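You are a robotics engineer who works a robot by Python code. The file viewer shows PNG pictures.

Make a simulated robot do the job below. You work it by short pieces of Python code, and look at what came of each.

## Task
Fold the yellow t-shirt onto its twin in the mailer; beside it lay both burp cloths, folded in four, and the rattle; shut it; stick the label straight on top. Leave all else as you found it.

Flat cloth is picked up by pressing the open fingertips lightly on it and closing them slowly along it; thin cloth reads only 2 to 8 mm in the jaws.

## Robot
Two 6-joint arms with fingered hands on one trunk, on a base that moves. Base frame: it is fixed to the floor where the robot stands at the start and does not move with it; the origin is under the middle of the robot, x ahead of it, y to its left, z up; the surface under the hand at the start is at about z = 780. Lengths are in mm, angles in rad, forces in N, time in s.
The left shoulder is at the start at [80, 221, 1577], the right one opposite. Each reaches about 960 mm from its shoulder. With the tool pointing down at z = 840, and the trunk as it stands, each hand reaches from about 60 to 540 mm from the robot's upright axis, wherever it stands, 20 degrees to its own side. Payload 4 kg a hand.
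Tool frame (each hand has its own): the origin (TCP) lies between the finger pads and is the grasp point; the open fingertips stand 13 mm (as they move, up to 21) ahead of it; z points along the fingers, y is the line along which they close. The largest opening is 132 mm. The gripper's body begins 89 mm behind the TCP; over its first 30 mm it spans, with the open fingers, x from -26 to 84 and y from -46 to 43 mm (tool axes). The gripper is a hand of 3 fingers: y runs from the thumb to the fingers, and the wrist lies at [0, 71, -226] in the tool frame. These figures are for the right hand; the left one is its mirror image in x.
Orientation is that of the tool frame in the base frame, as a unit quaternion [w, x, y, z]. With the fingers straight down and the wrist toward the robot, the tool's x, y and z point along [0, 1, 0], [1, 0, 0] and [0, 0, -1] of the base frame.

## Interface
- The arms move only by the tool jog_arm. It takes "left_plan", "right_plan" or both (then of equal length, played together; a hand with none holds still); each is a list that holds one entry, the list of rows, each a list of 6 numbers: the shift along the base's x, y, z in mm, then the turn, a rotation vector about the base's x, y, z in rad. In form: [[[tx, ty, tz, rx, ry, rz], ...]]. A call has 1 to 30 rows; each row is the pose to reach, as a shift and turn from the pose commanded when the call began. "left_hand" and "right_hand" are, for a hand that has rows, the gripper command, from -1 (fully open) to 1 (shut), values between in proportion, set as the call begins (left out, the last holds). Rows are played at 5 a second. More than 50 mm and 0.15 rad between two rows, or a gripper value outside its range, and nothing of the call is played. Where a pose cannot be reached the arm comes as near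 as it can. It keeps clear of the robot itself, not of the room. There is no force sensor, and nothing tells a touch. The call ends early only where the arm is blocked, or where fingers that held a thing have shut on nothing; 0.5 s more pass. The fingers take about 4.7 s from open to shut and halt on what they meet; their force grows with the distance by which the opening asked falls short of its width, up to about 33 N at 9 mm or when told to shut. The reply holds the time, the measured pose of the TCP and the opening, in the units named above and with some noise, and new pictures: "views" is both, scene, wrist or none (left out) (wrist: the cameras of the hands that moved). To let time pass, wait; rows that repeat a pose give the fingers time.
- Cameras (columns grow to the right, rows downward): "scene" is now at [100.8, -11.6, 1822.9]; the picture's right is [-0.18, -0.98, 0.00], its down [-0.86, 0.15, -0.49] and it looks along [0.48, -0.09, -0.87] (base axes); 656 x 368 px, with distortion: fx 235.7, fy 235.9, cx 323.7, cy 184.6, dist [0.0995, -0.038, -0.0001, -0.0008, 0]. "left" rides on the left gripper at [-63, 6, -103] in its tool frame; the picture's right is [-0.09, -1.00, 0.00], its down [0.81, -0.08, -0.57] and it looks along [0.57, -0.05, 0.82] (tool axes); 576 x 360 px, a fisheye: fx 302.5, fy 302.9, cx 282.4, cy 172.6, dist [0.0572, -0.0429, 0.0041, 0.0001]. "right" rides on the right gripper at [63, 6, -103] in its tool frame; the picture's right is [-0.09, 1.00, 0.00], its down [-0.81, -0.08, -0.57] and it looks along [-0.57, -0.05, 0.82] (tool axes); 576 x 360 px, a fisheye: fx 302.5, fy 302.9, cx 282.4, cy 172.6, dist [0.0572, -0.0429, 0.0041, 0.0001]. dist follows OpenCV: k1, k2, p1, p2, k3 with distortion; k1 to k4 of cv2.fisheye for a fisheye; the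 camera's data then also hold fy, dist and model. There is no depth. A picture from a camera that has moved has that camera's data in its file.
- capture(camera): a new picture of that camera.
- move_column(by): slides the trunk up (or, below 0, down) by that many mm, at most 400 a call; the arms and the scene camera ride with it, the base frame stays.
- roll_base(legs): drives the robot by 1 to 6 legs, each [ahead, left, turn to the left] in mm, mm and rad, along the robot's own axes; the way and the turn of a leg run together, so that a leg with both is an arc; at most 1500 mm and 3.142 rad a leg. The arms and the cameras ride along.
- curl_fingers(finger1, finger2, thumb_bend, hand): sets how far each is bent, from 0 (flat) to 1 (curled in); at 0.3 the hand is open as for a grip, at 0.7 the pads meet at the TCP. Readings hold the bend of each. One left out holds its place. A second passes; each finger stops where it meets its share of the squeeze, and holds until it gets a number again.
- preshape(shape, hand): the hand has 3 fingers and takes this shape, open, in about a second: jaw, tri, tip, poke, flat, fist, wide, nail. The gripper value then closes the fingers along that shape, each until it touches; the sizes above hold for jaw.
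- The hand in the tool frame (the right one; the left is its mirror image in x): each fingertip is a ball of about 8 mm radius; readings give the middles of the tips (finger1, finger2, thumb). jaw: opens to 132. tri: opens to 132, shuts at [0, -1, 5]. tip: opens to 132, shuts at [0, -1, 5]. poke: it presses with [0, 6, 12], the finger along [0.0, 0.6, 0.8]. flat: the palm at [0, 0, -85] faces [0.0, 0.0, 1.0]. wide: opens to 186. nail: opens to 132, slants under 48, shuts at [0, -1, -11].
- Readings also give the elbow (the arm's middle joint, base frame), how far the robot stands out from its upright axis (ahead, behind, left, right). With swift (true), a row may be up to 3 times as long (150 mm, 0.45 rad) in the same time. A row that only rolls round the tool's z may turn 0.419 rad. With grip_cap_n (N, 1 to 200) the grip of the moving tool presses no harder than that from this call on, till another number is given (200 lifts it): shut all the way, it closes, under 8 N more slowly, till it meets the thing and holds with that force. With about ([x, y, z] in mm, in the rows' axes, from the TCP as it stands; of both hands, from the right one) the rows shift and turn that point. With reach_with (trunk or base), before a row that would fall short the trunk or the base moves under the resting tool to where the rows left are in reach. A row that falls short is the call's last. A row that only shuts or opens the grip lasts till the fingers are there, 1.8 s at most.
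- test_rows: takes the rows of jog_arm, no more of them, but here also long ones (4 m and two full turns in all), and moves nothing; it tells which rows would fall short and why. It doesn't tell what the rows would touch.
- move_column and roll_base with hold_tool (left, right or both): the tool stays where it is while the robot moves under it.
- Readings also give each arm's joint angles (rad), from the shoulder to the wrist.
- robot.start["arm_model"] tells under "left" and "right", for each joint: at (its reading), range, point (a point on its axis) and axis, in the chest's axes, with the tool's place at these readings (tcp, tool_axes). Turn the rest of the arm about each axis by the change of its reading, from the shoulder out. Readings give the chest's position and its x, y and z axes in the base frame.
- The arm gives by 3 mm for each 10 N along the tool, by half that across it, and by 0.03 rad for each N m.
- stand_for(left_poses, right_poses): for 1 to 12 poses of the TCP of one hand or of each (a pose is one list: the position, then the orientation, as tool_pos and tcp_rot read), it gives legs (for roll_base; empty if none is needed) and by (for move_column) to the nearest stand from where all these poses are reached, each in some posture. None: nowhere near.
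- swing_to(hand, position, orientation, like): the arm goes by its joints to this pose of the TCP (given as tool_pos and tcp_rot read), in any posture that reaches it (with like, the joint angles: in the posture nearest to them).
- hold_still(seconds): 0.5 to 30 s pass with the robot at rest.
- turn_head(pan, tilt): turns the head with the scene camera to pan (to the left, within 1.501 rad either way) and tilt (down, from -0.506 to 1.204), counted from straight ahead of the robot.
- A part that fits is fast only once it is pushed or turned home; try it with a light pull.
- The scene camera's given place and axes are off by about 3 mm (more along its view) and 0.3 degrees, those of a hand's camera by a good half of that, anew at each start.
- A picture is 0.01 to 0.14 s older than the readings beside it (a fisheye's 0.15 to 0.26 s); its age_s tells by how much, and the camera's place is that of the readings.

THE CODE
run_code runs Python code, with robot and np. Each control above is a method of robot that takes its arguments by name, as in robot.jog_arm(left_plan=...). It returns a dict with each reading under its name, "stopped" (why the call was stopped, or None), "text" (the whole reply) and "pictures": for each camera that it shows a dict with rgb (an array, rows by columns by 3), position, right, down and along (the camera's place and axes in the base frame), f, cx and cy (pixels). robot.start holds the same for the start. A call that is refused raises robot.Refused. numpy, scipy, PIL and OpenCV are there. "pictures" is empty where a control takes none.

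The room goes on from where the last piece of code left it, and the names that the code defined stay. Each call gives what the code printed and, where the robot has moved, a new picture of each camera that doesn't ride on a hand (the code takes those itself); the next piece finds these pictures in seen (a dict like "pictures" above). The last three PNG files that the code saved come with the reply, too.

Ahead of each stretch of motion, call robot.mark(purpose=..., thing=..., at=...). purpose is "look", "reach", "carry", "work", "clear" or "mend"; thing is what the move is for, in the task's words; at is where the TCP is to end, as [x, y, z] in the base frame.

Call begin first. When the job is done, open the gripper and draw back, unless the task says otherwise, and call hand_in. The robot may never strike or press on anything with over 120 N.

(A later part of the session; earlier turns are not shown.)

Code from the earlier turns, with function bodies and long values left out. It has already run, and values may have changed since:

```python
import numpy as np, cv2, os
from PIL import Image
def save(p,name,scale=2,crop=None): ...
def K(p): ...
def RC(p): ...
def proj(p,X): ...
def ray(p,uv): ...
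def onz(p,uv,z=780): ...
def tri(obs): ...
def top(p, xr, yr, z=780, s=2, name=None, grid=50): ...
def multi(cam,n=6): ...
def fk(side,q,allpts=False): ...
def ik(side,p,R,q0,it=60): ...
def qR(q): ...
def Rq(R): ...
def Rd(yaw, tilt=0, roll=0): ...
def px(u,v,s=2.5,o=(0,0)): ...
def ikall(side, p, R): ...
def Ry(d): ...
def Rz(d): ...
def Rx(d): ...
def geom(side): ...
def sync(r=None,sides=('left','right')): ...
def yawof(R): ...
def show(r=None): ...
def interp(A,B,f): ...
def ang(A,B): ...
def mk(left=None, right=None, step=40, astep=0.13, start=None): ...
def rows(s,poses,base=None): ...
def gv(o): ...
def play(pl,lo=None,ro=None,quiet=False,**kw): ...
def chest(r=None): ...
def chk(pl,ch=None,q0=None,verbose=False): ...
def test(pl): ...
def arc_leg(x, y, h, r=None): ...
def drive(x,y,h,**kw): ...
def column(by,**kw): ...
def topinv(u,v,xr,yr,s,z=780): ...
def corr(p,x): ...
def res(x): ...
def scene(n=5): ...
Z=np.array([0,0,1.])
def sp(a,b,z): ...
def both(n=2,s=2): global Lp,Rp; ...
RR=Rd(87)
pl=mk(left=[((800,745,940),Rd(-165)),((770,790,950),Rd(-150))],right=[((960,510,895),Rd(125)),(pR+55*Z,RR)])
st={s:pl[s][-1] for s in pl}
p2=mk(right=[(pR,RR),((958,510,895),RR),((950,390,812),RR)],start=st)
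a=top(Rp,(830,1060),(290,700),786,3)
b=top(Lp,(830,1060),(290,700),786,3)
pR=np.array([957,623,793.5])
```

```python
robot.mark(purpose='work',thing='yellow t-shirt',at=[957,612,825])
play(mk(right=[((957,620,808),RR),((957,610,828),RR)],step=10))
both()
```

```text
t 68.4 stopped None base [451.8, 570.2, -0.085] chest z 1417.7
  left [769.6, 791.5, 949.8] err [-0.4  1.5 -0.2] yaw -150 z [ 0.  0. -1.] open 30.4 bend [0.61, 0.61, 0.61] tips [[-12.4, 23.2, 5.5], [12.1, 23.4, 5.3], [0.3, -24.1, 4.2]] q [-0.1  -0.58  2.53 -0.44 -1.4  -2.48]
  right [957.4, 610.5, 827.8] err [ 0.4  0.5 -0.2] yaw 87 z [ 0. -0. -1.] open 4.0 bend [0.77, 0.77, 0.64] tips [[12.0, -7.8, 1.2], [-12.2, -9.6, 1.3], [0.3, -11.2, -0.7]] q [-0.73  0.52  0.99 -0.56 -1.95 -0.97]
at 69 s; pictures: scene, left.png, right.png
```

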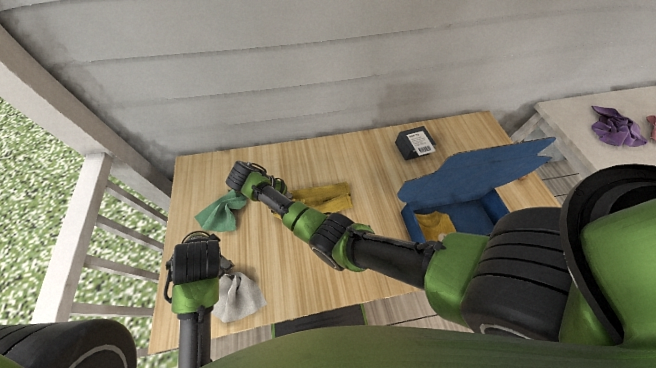

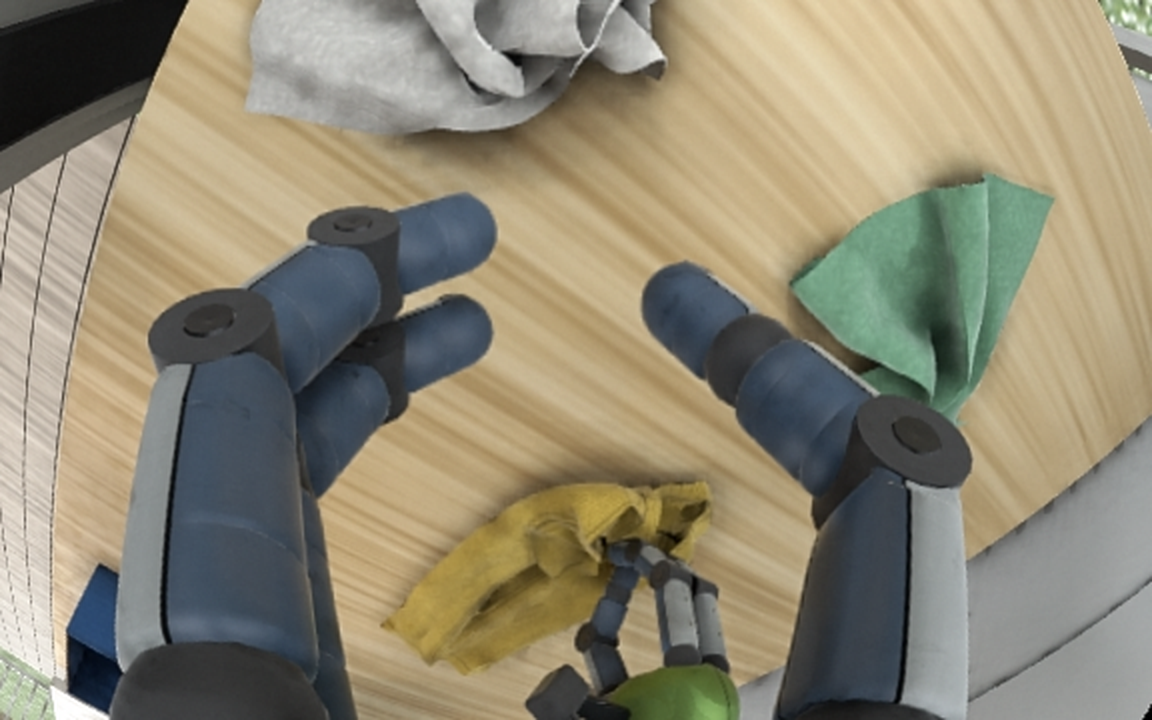

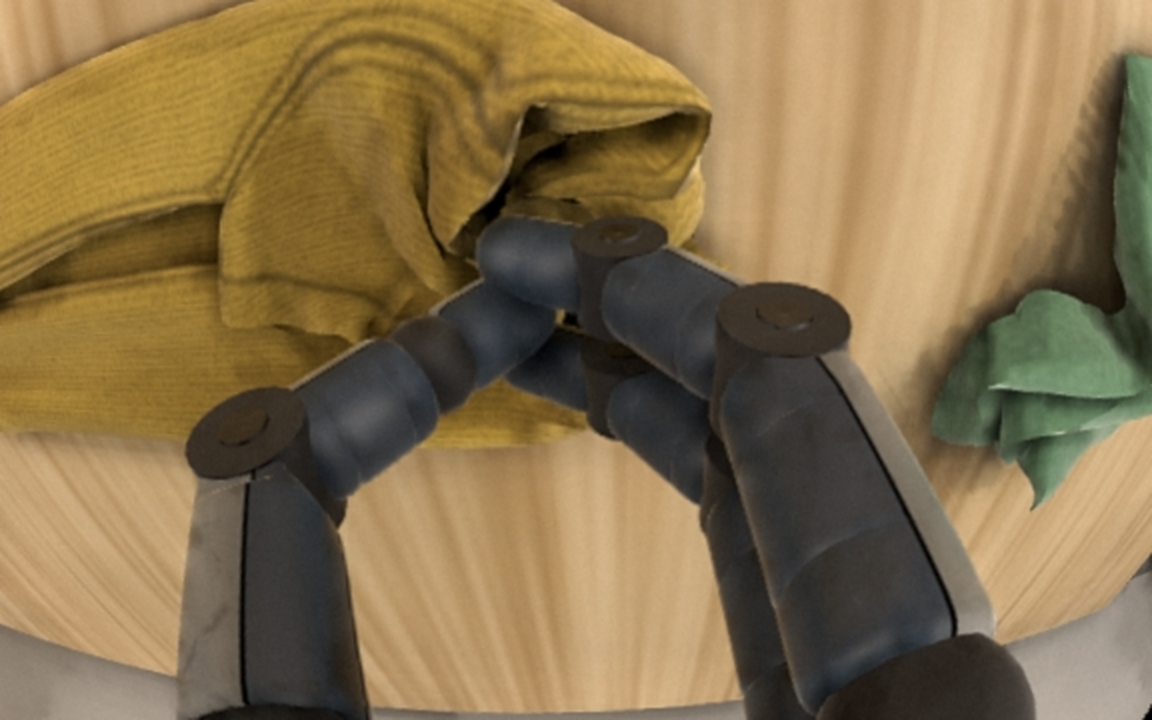

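```python
Lq=multi('left',6);Rq_=multi('right',4)
save(Lq,'left.png',8,(180,220,380,350));save(Rq_,'right.png',5,(90,0,390,240))
S=scene(5); save(S,'c1.png',8,(220,150,380,250))
```

```text
at 69 s; pictures: left.png, right.png, c1.png
```

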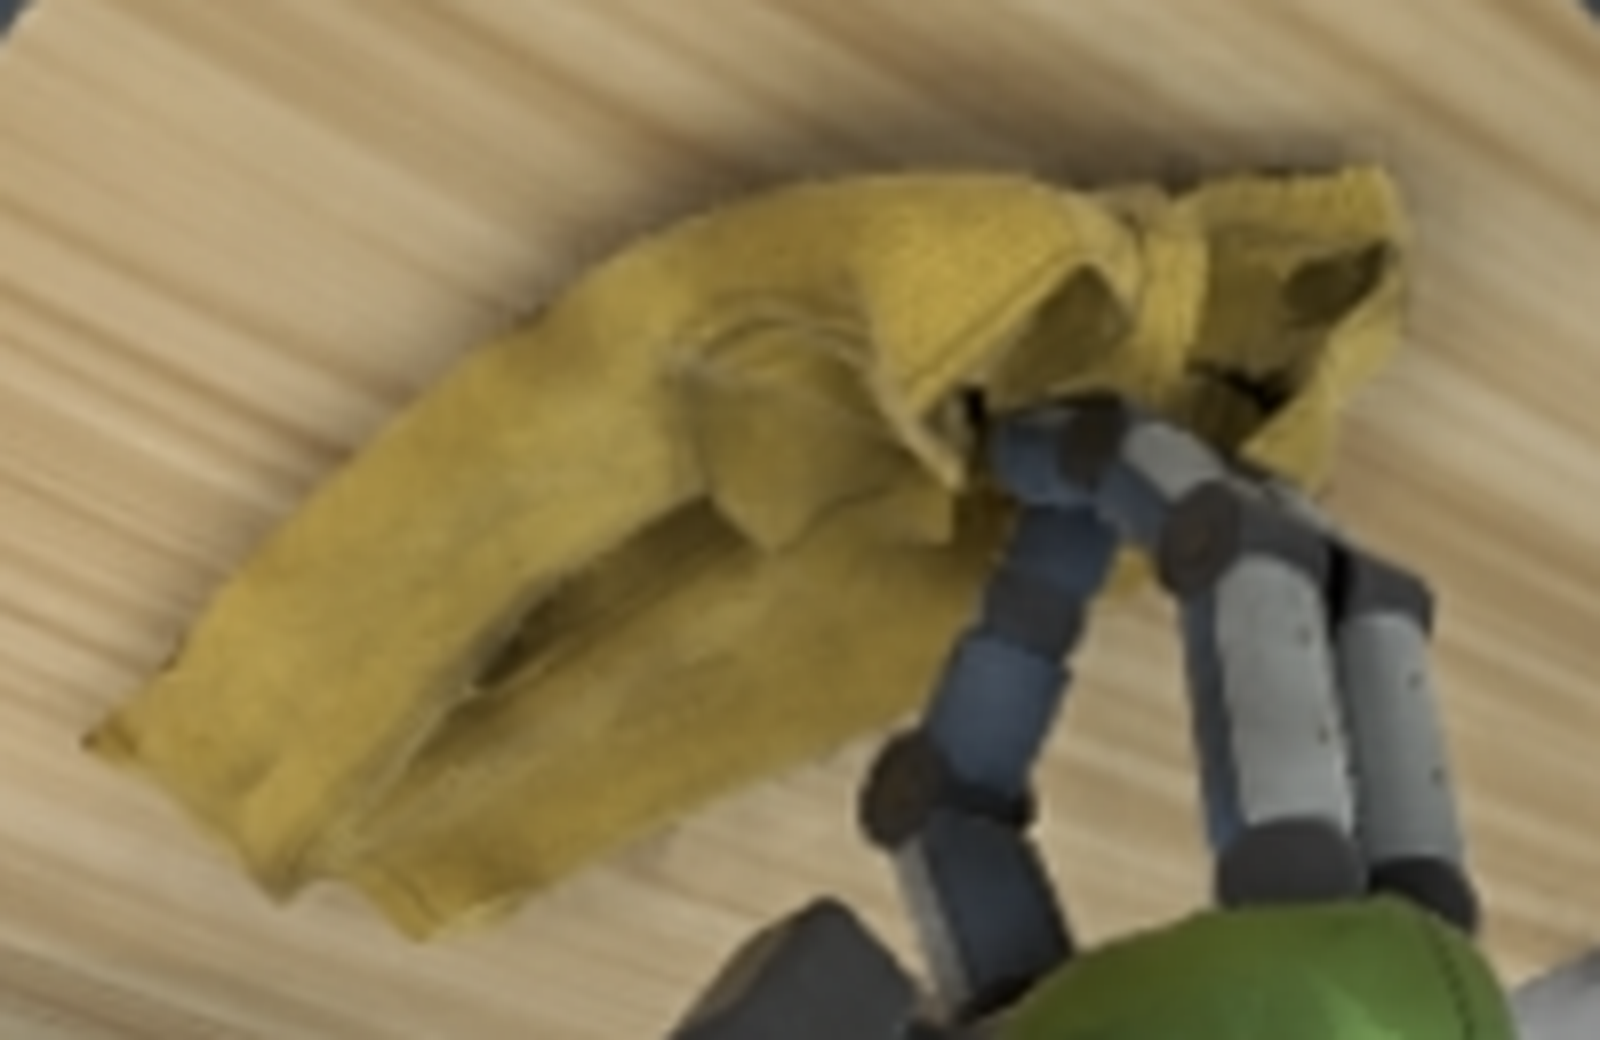

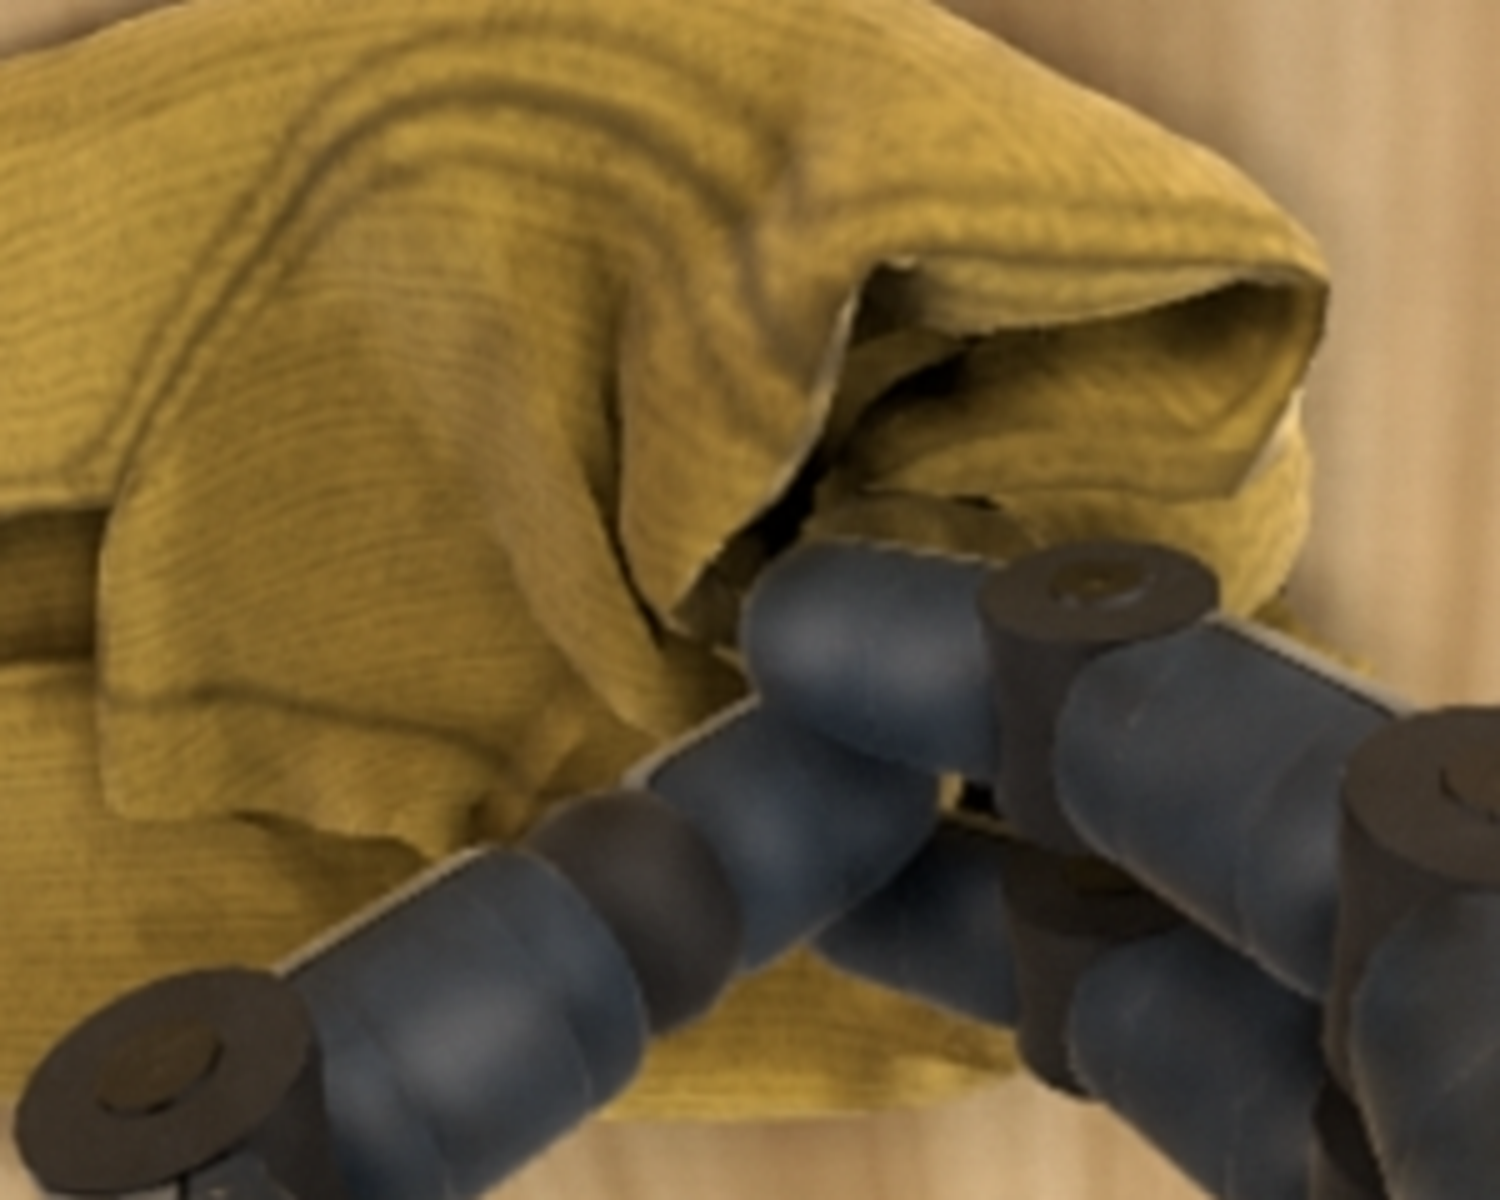

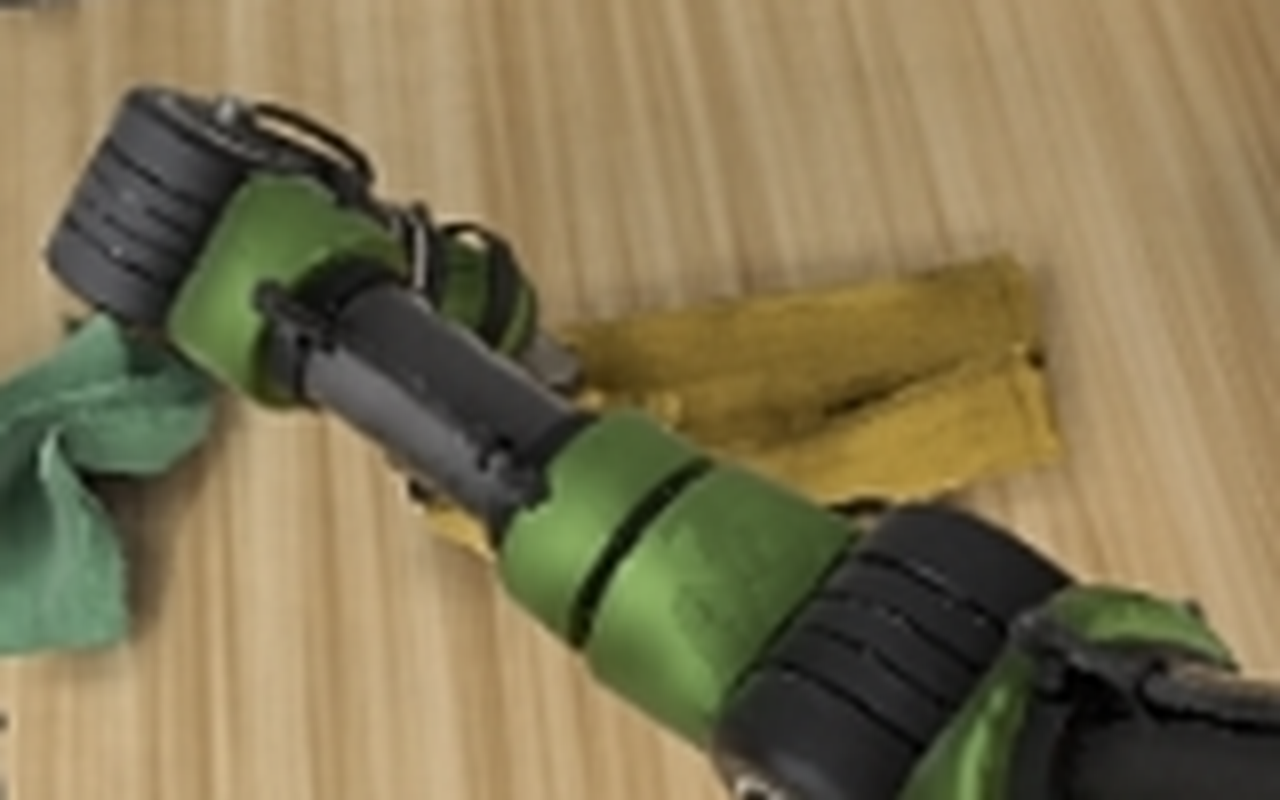

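```python
robot.mark(purpose='mend',thing='yellow t-shirt',at=[957,626,796])
play(mk(right=[((957,622,812),RR),((957,628,800),RR),((957,628,795.5),RR)],step=9),quiet=True)
play({'right':[(np.array([957,628,795.5]),RR)]*7+[(np.array([957,628,z]),RR) for z in (802,820,850)]},ro=42)
both()
a=top(Rp,(830,1060),(290,700),786,3);b=top(Lp,(830,1060),(290,700),786,3)
Image.fromarray(np.vstack([a,b])).save('top.png')
```

```text
t 74.7 stopped None base [451.8, 570.2, -0.085] chest z 1417.7
  left [769.7, 791.6, 949.8] err [-0.3  1.6 -0.2] yaw -150 z [ 0.  0. -1.] open 30.4 bend [0.61, 0.61, 0.61] tips [[-12.4, 23.2, 5.5], [12.1, 23.4, 5.3], [0.3, -24.1, 4.2]] q [-0.1  -0.58  2.53 -0.44 -1.4  -2.48]
  right [956.9, 628.2, 849.9] err [-0.1  0.2 -0.1] yaw 87 z [ 0. -0. -1.] open 41.8 bend [0.57, 0.57, 0.58] tips [[12.1, 29.2, 5.3], [-11.9, 29.1, 5.5], [-0.1, -30.3, 4.3]] q [-0.76  0.55  1.02 -0.56 -2.   -0.97]
at 75 s; pictures: scene, left.png, right.png, top.png
```

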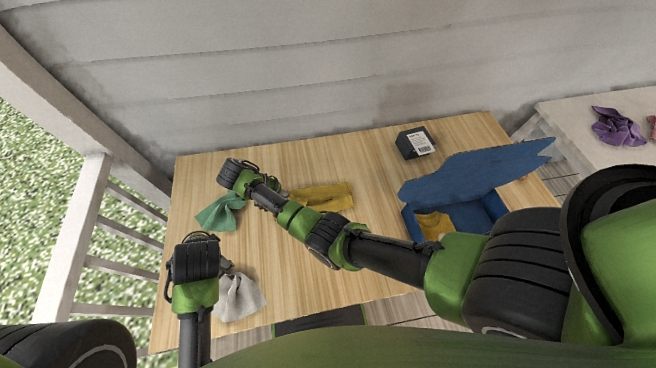

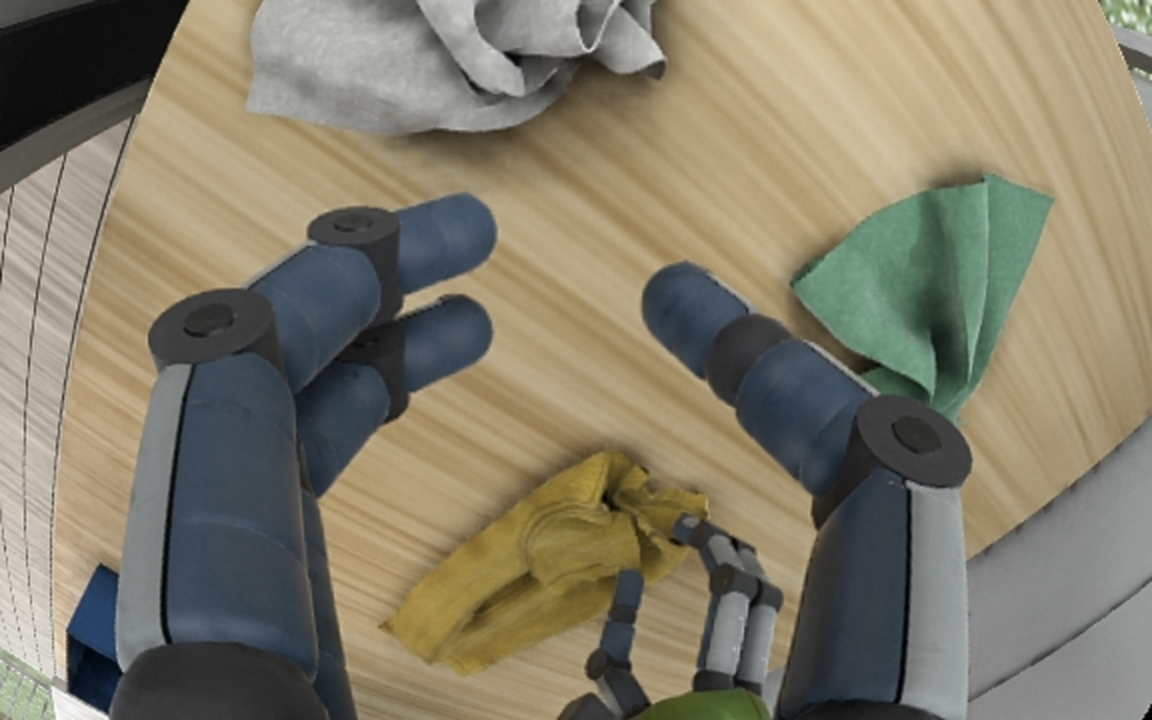

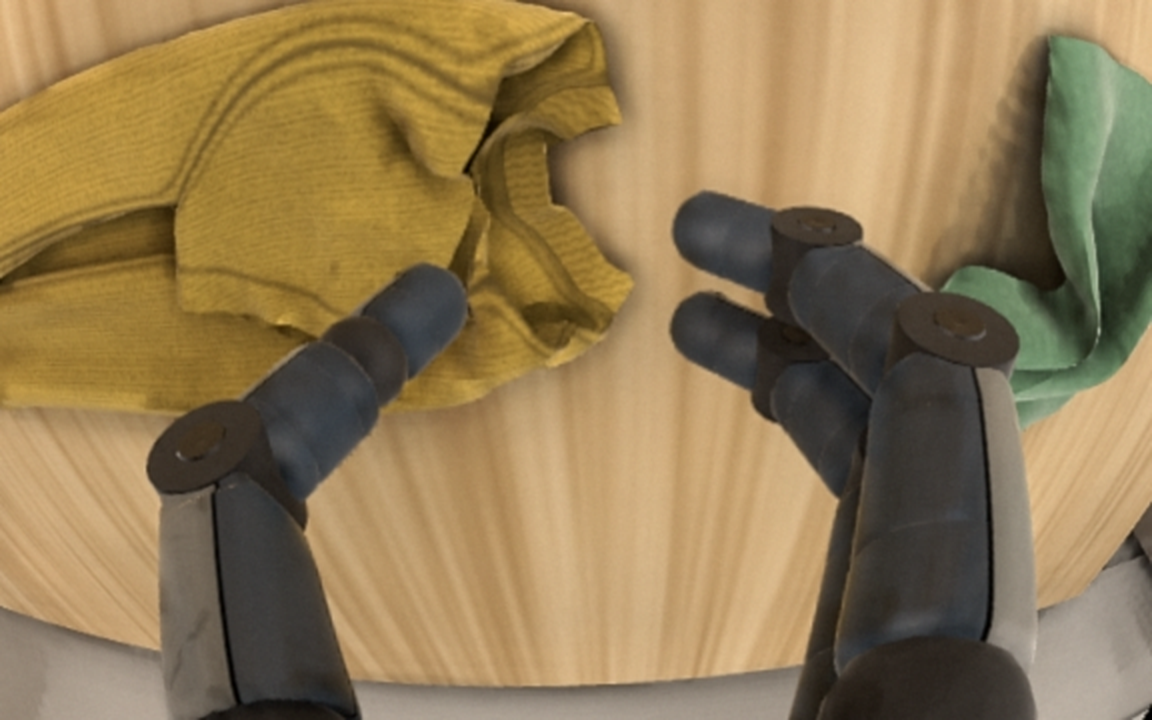

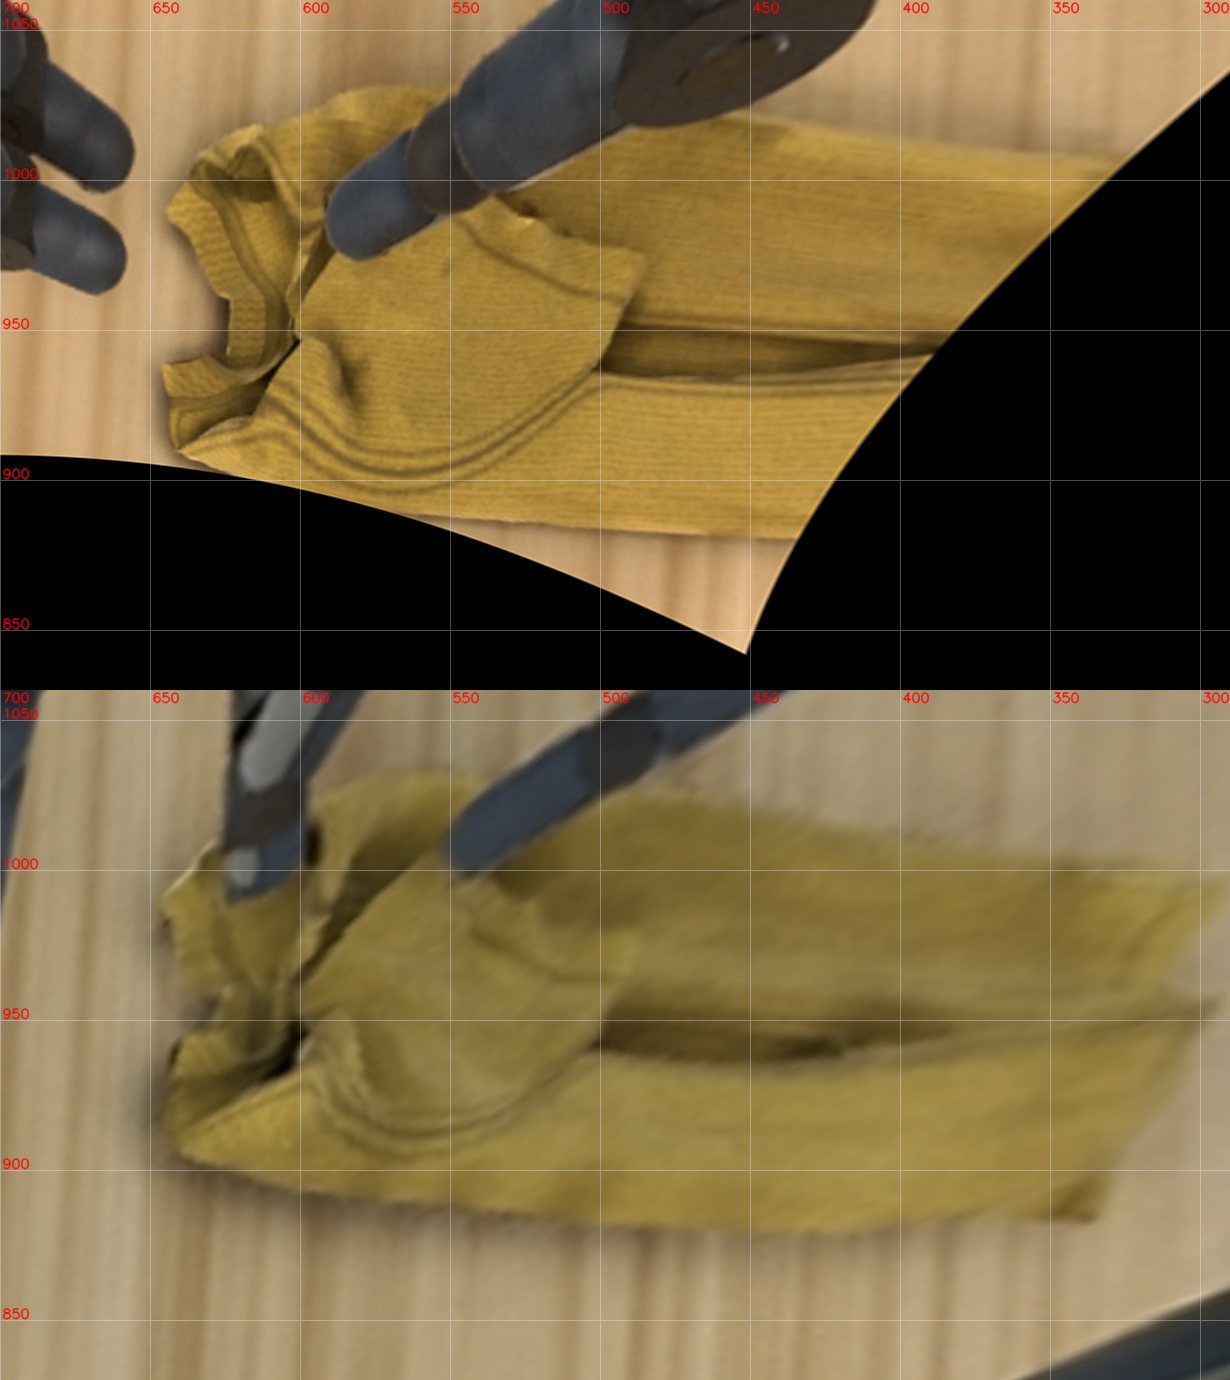

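```python
robot.mark(purpose='mend',thing='yellow t-shirt',at=[958,608,796])
play(mk(right=[((958,600,825),RR),((958,591,806),RR),((958,591,796),RR)],step=[20,14,6]),ro=32)
ys=[592,595,598,601,604,607,609,609]
play({'right':[(np.array([958,y,795.5]),RR) for y in ys]+[(np.array([958,609,z]),RR) for z in (803,825,860)]},ro=68)
both()
a=top(Rp,(830,1060),(290,700),786,3);b=top(Lp,(830,1060),(290,700),786,3)
Image.fromarray(np.vstack([a,b])).save('top.png')
```

```text
t 76.2 stopped None base [451.8, 570.2, -0.085] chest z 1417.9
  left [769.2, 791.4, 950.0] err [-0.8  1.4  0. ] yaw -150 z [ 0.  0. -1.] open 30.4 bend [0.61, 0.61, 0.61] tips [[-12.4, 23.2, 5.5], [12.1, 23.4, 5.3], [0.3, -24.1, 4.2]] q [-0.1  -0.58  2.53 -0.44 -1.4  -2.48]
  right [958.2, 591.7, 798.3] err [0.2 0.7 2.3] yaw 87 z [ 0.   -0.01 -1.  ] open 32.8 bend [0.6, 0.6, 0.6] tips [[11.5, 23.5, 5.2], [-12.2, 24.1, 5.3], [0.5, -24.2, 4.6]] q [-0.7   0.51  0.92 -0.56 -1.86 -0.95]
t 79.0 stopped None base [451.8, 570.2, -0.085] chest z 1417.7
  left [769.7, 791.6, 949.8] err [-0.3  1.6 -0.2] yaw -150 z [ 0.  0. -1.] open 30.4 bend [0.61, 0.61, 0.61] tips [[-12.4, 23.2, 5.5], [12.1, 23.4, 5.3], [0.3, -24.1, 4.2]] q [-0.1  -0.58  2.53 -0.44 -1.4  -2.48]
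  right [959.2, 610.3, 852.9] err [ 1.2  1.3 -7.1] yaw 87 z [ 0. -0. -1.] open 67.1 bend [0.5, 0.5, 0.5] tips [[12.8, 41.5, 5.1], [-12.1, 42.4, 5.2], [-1.0, -43.5, 3.5]] q [-0.73  0.51  1.08 -0.58 -2.01 -1.02]
at 79 s; pictures: scene, left.png, right.png, top.png
```

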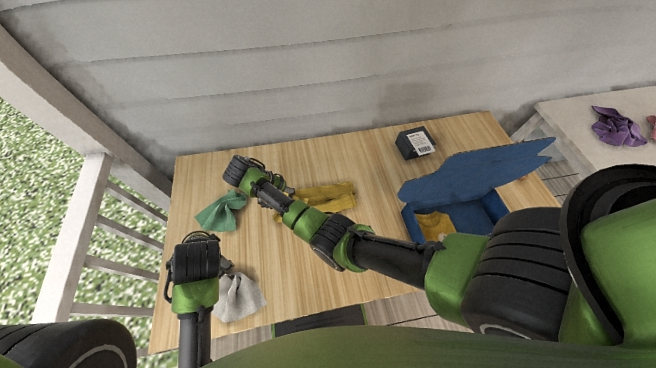

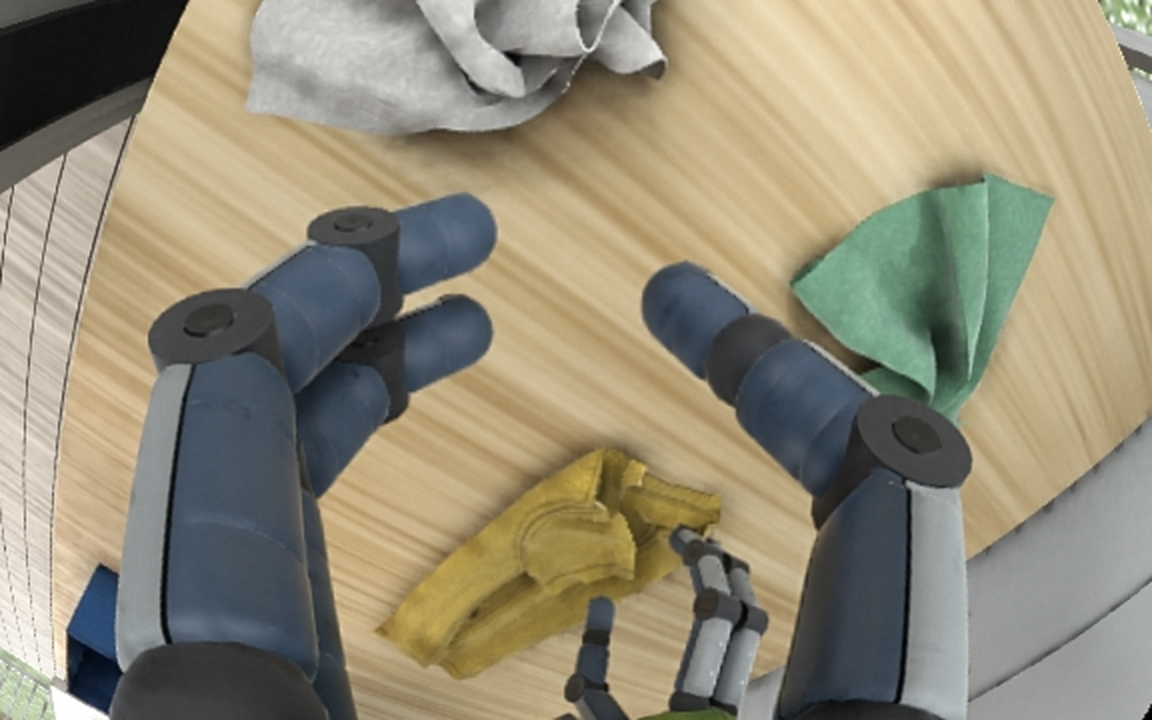

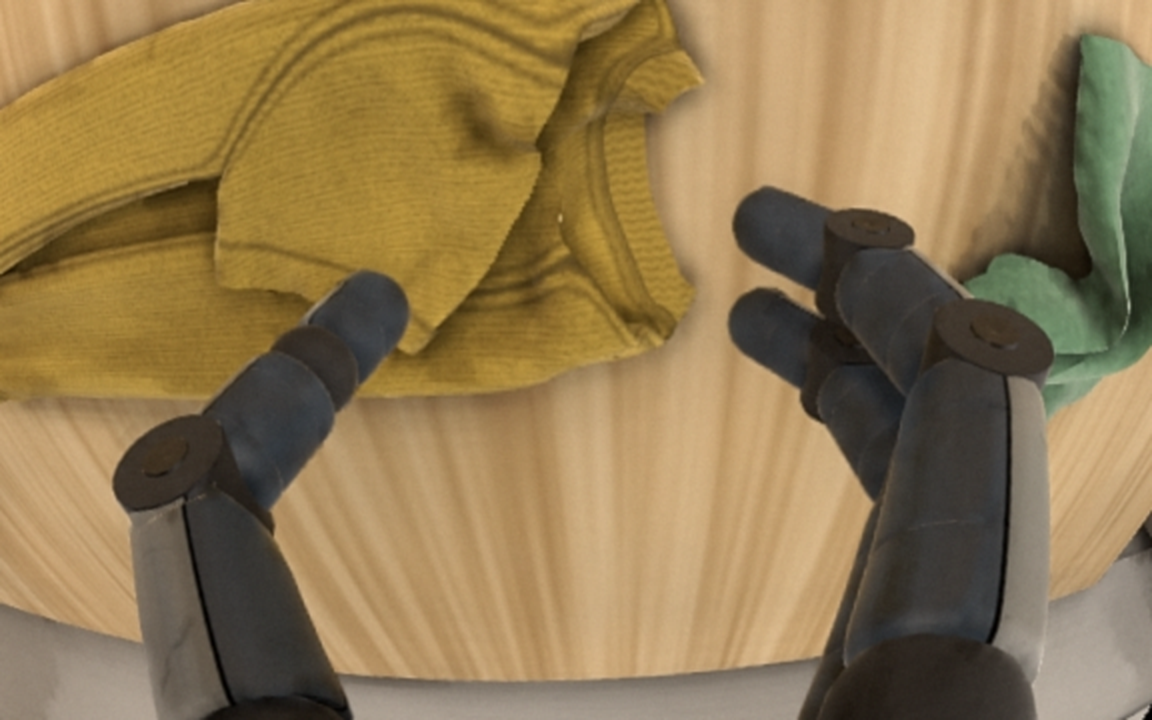

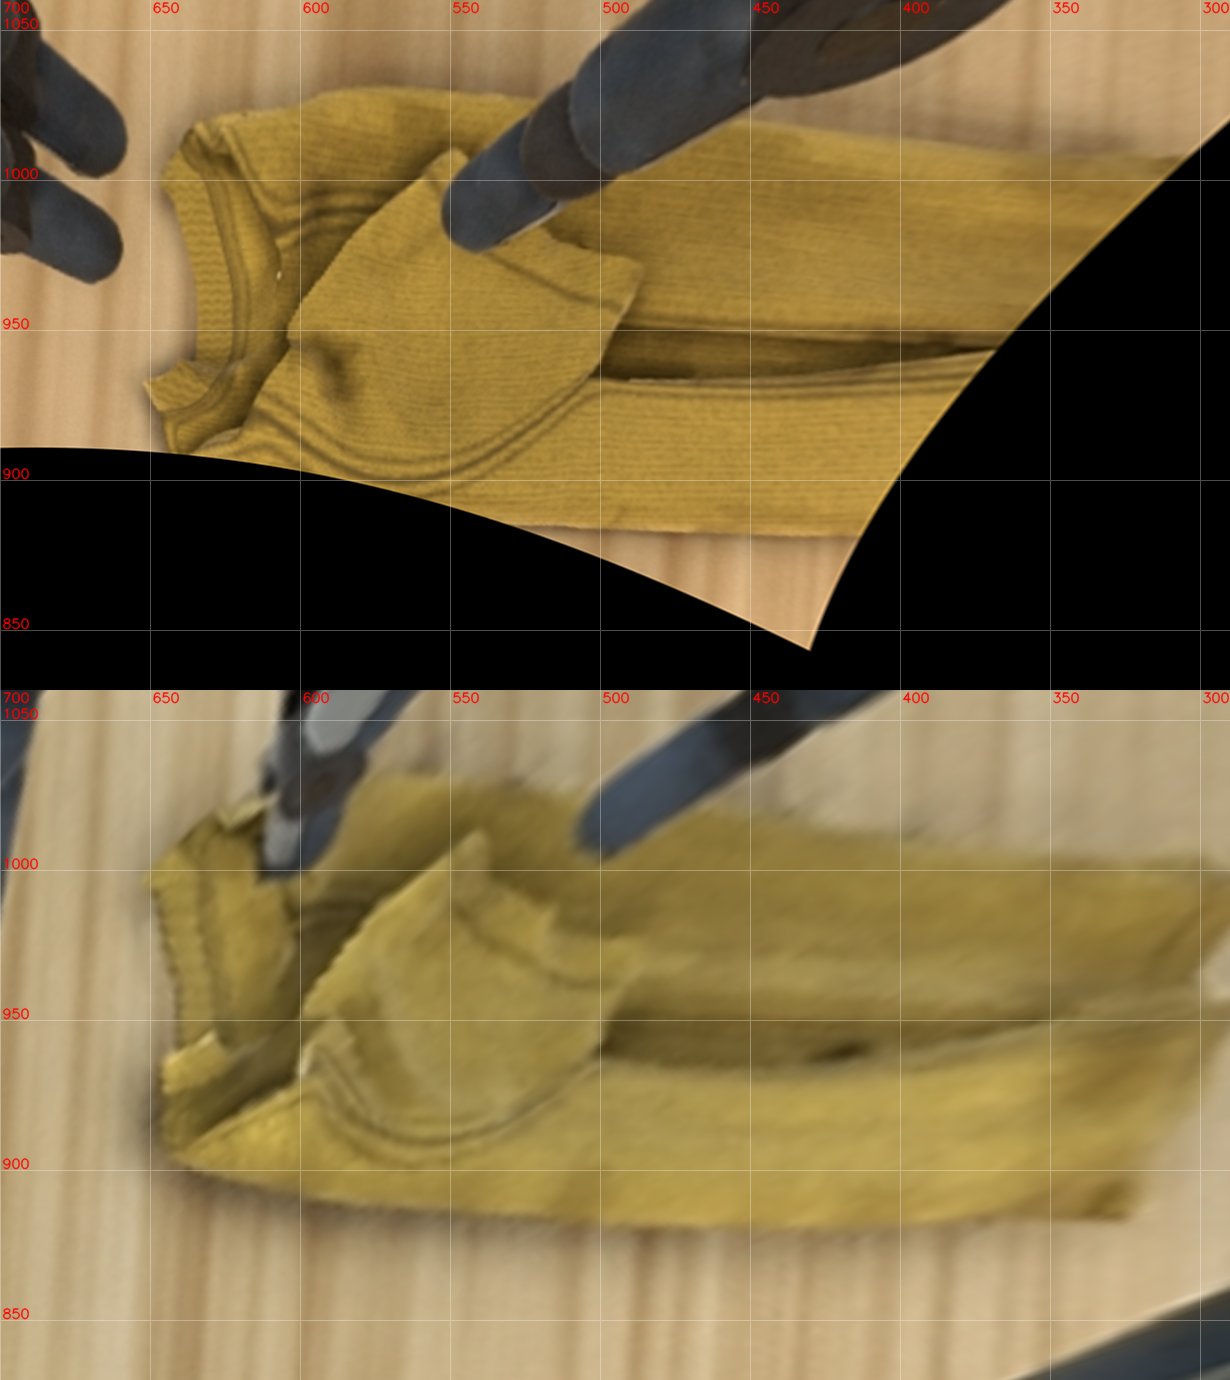

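```python
sync(sides=['right'])
robot.mark(purpose='reach',thing='yellow t-shirt',at=[945,332,794])
pl=mk(right=[((952,480,852),Rd(97)),((946,336,840),RR)])
chk(pl); play(pl,ro=34)
both()
a=top(Rp,(830,1060),(240,650),786,3)
S=scene(4);b=top(S,(830,1060),(240,650),786,3)
Image.fromarray(np.vstack([a,b])).save('top.png')
```

```text
right n 8 bad rows [] qmin [-0.68  0.17  1.18 -0.7  -1.99 -1.52] qmax [-0.22  0.45  1.54 -0.62 -1.8  -1.12]
t 81.2 stopped None base [451.8, 570.2, -0.085] chest z 1417.7
  left [769.8, 790.6, 949.9] err [-0.2  0.6 -0.1] yaw -150 z [ 0.  0. -1.] open 30.4 bend [0.61, 0.61, 0.61] tips [[-12.4, 23.2, 5.5], [12.1, 23.4, 5.3], [0.3, -24.1, 4.2]] q [-0.1  -0.58  2.53 -0.44 -1.41 -2.48]
  right [945.8, 335.2, 839.7] err [-0.2 -0.8 -0.3] yaw 87 z [-0.  0. -1.] open 33.4 bend [0.6, 0.6, 0.6] tips [[12.4, 23.9, 5.1], [-12.0, 23.8, 4.9], [-0.6, -25.5, 3.3]] q [-0.22  0.16  1.56 -0.7  -1.8  -1.52]
at 81 s; pictures: scene, left.png, right.png, top.png
```

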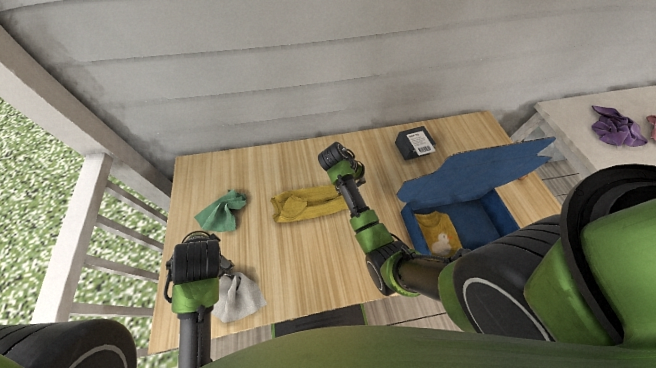

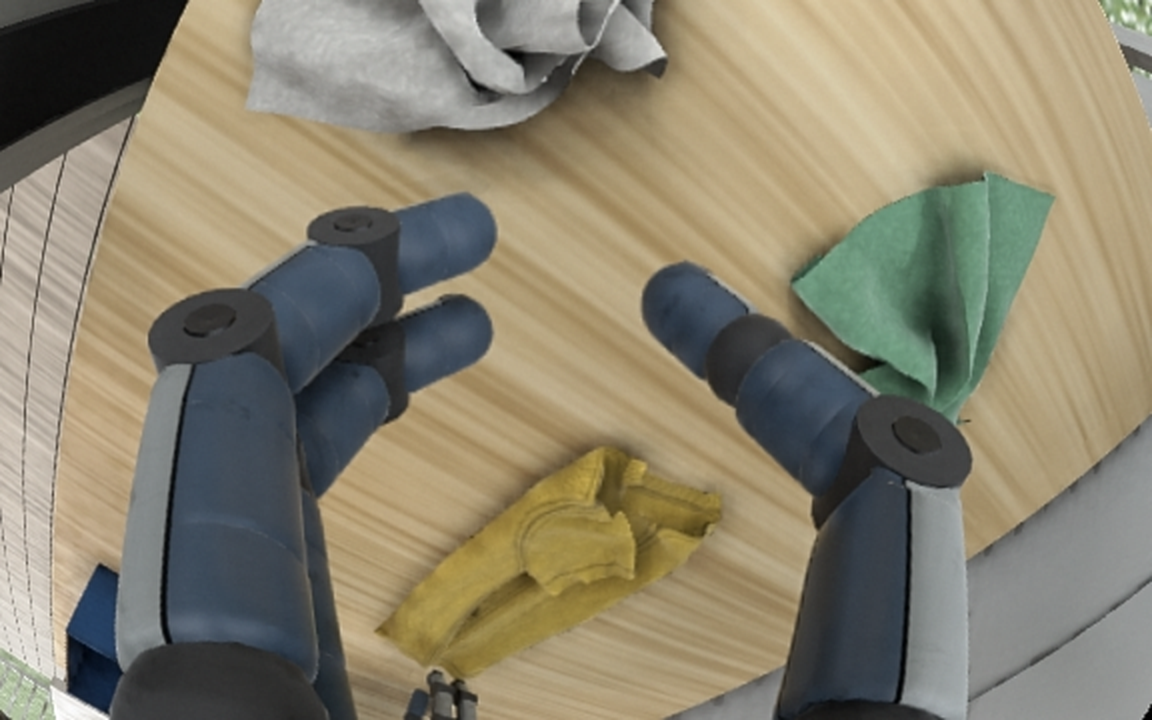

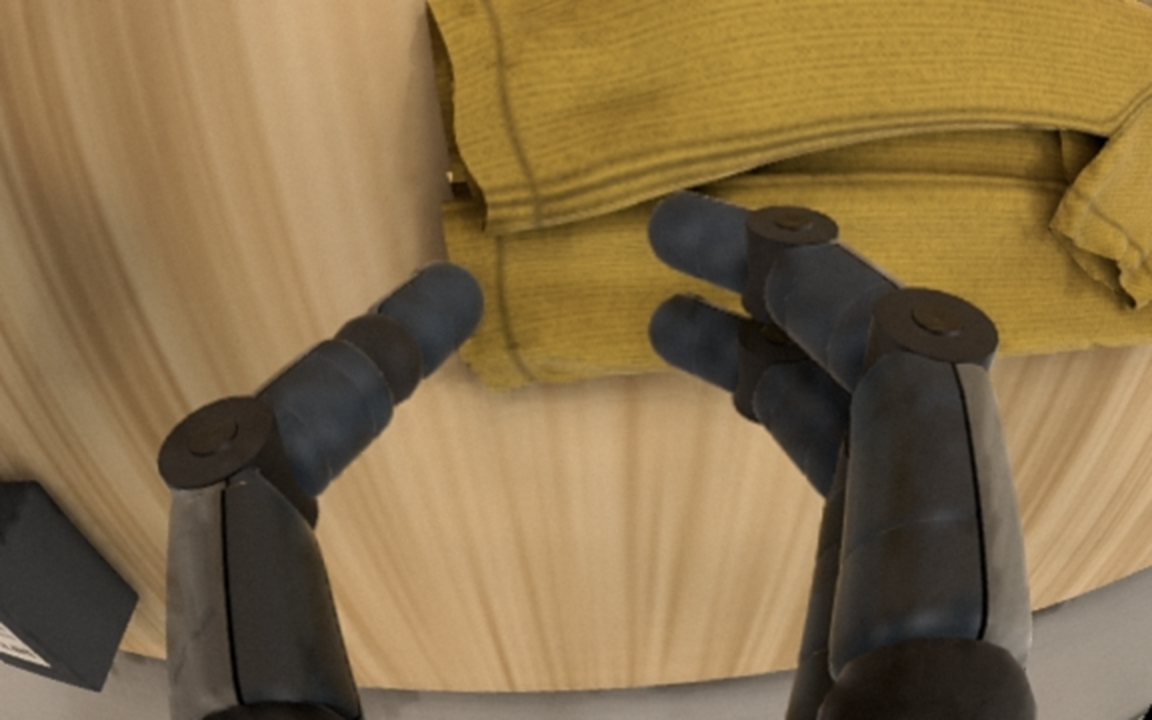

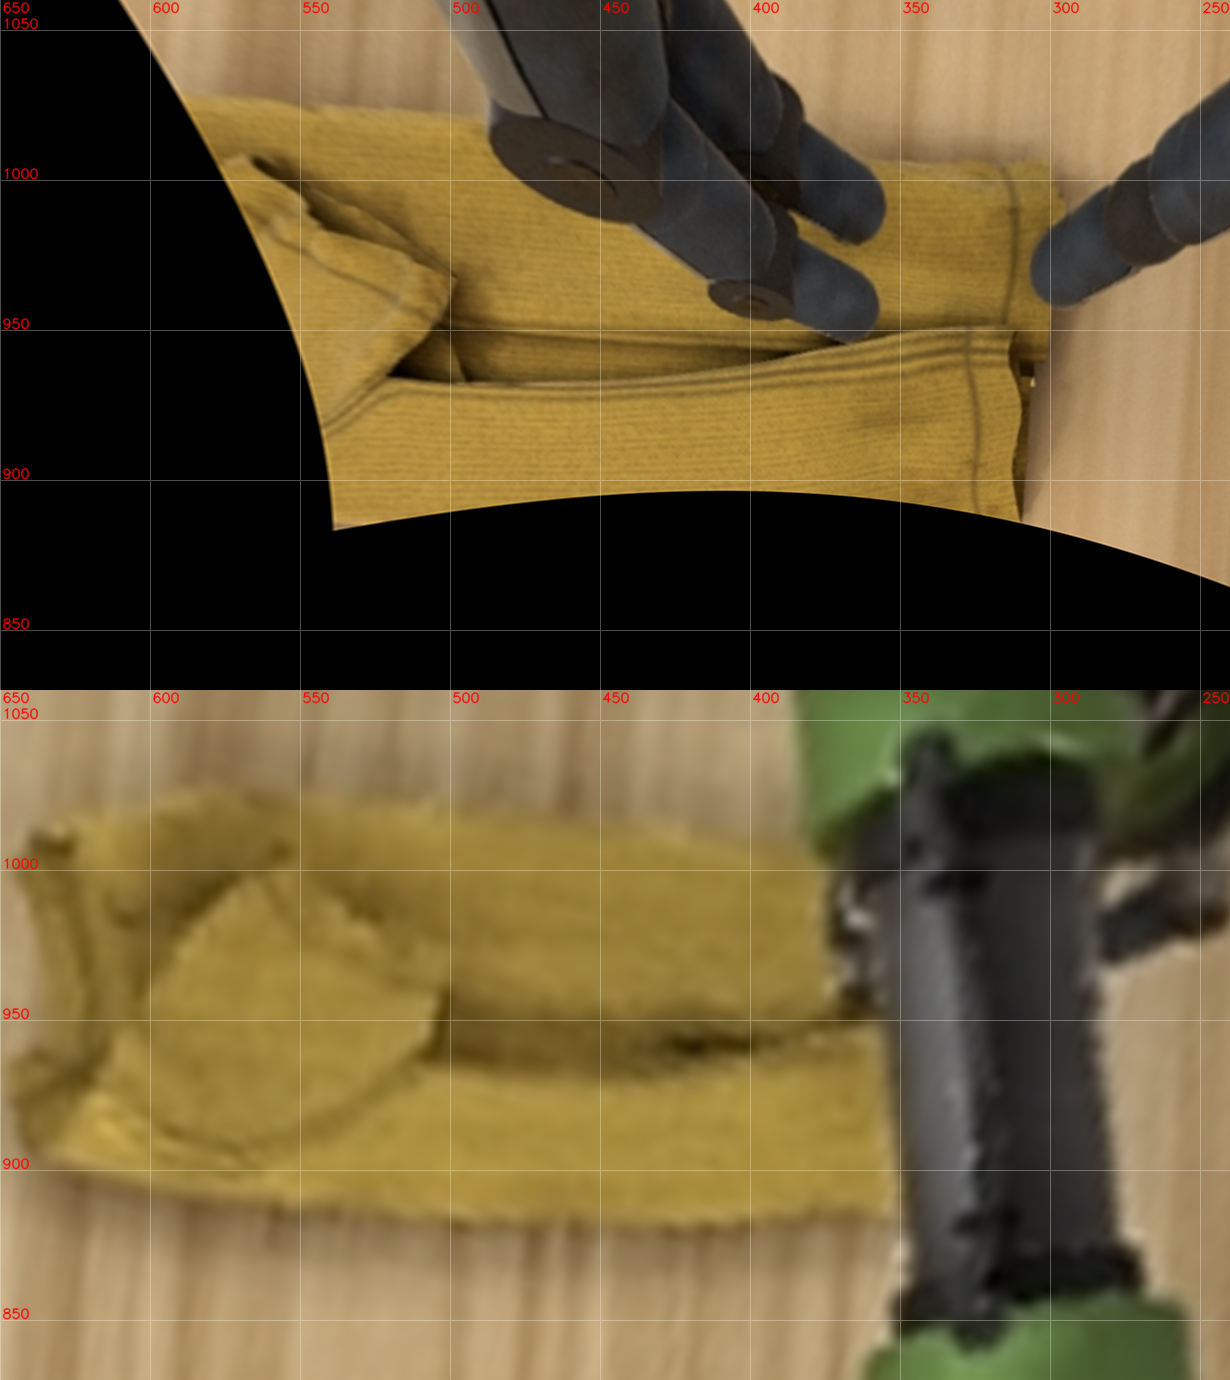

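```python
RH=Rx(4)@Rd(87)
pR=np.array([944,322,793.5])
play(mk(right=[(pR+16*Z,RH),(pR,RH)],step=[20,7]),ro=38)
robot.mark(purpose='work',thing='yellow t-shirt',at=pR.tolist())
play({'right':[(pR,RH)]*8},ro=0)
both()
```

```text
t 82.8 stopped None base [451.8, 570.2, -0.085] chest z 1417.8
  left [769.1, 790.9, 950.0] err [-0.9  0.9  0. ] yaw -150 z [ 0.  0. -1.] open 30.4 bend [0.61, 0.61, 0.61] tips [[-12.4, 23.2, 5.5], [12.1, 23.4, 5.3], [0.3, -24.1, 4.2]] q [-0.1  -0.58  2.53 -0.44 -1.4  -2.48]
  right [944.2, 320.8, 796.3] err [ 0.2 -1.2  2.8] yaw 87 z [-0.    0.07 -1.  ] open 37.8 bend [0.59, 0.59, 0.59] tips [[12.1, 27.1, 5.0], [-11.9, 27.5, 4.4], [-0.4, -28.3, 3.9]] q [-0.16  0.15  1.46 -0.63 -1.67 -1.49]
t 86.6 stopped None base [451.8, 570.2, -0.085] chest z 1417.7
  left [769.7, 790.6, 949.5] err [-0.3  0.6 -0.5] yaw -150 z [ 0.  0. -1.] open 30.4 bend [0.61, 0.61, 0.61] tips [[-12.4, 23.2, 5.5], [12.1, 23.4, 5.3], [0.3, -24.1, 4.2]] q [-0.11 -0.57  2.53 -0.44 -1.41 -2.48]
  right [944.7, 321.6, 796.1] err [ 0.7 -0.4  2.6] yaw 87 z [ 0.    0.07 -1.  ] open 0.0 bend [0.7, 0.69, 0.7] tips [[12.3, 9.5, 4.0], [-12.3, 11.3, 5.4], [-0.2, -2.9, 3.2]] q [-0.16  0.15  1.46 -0.62 -1.67 -1.5 ]
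at 87 s; pictures: scene, left.png, right.png
```

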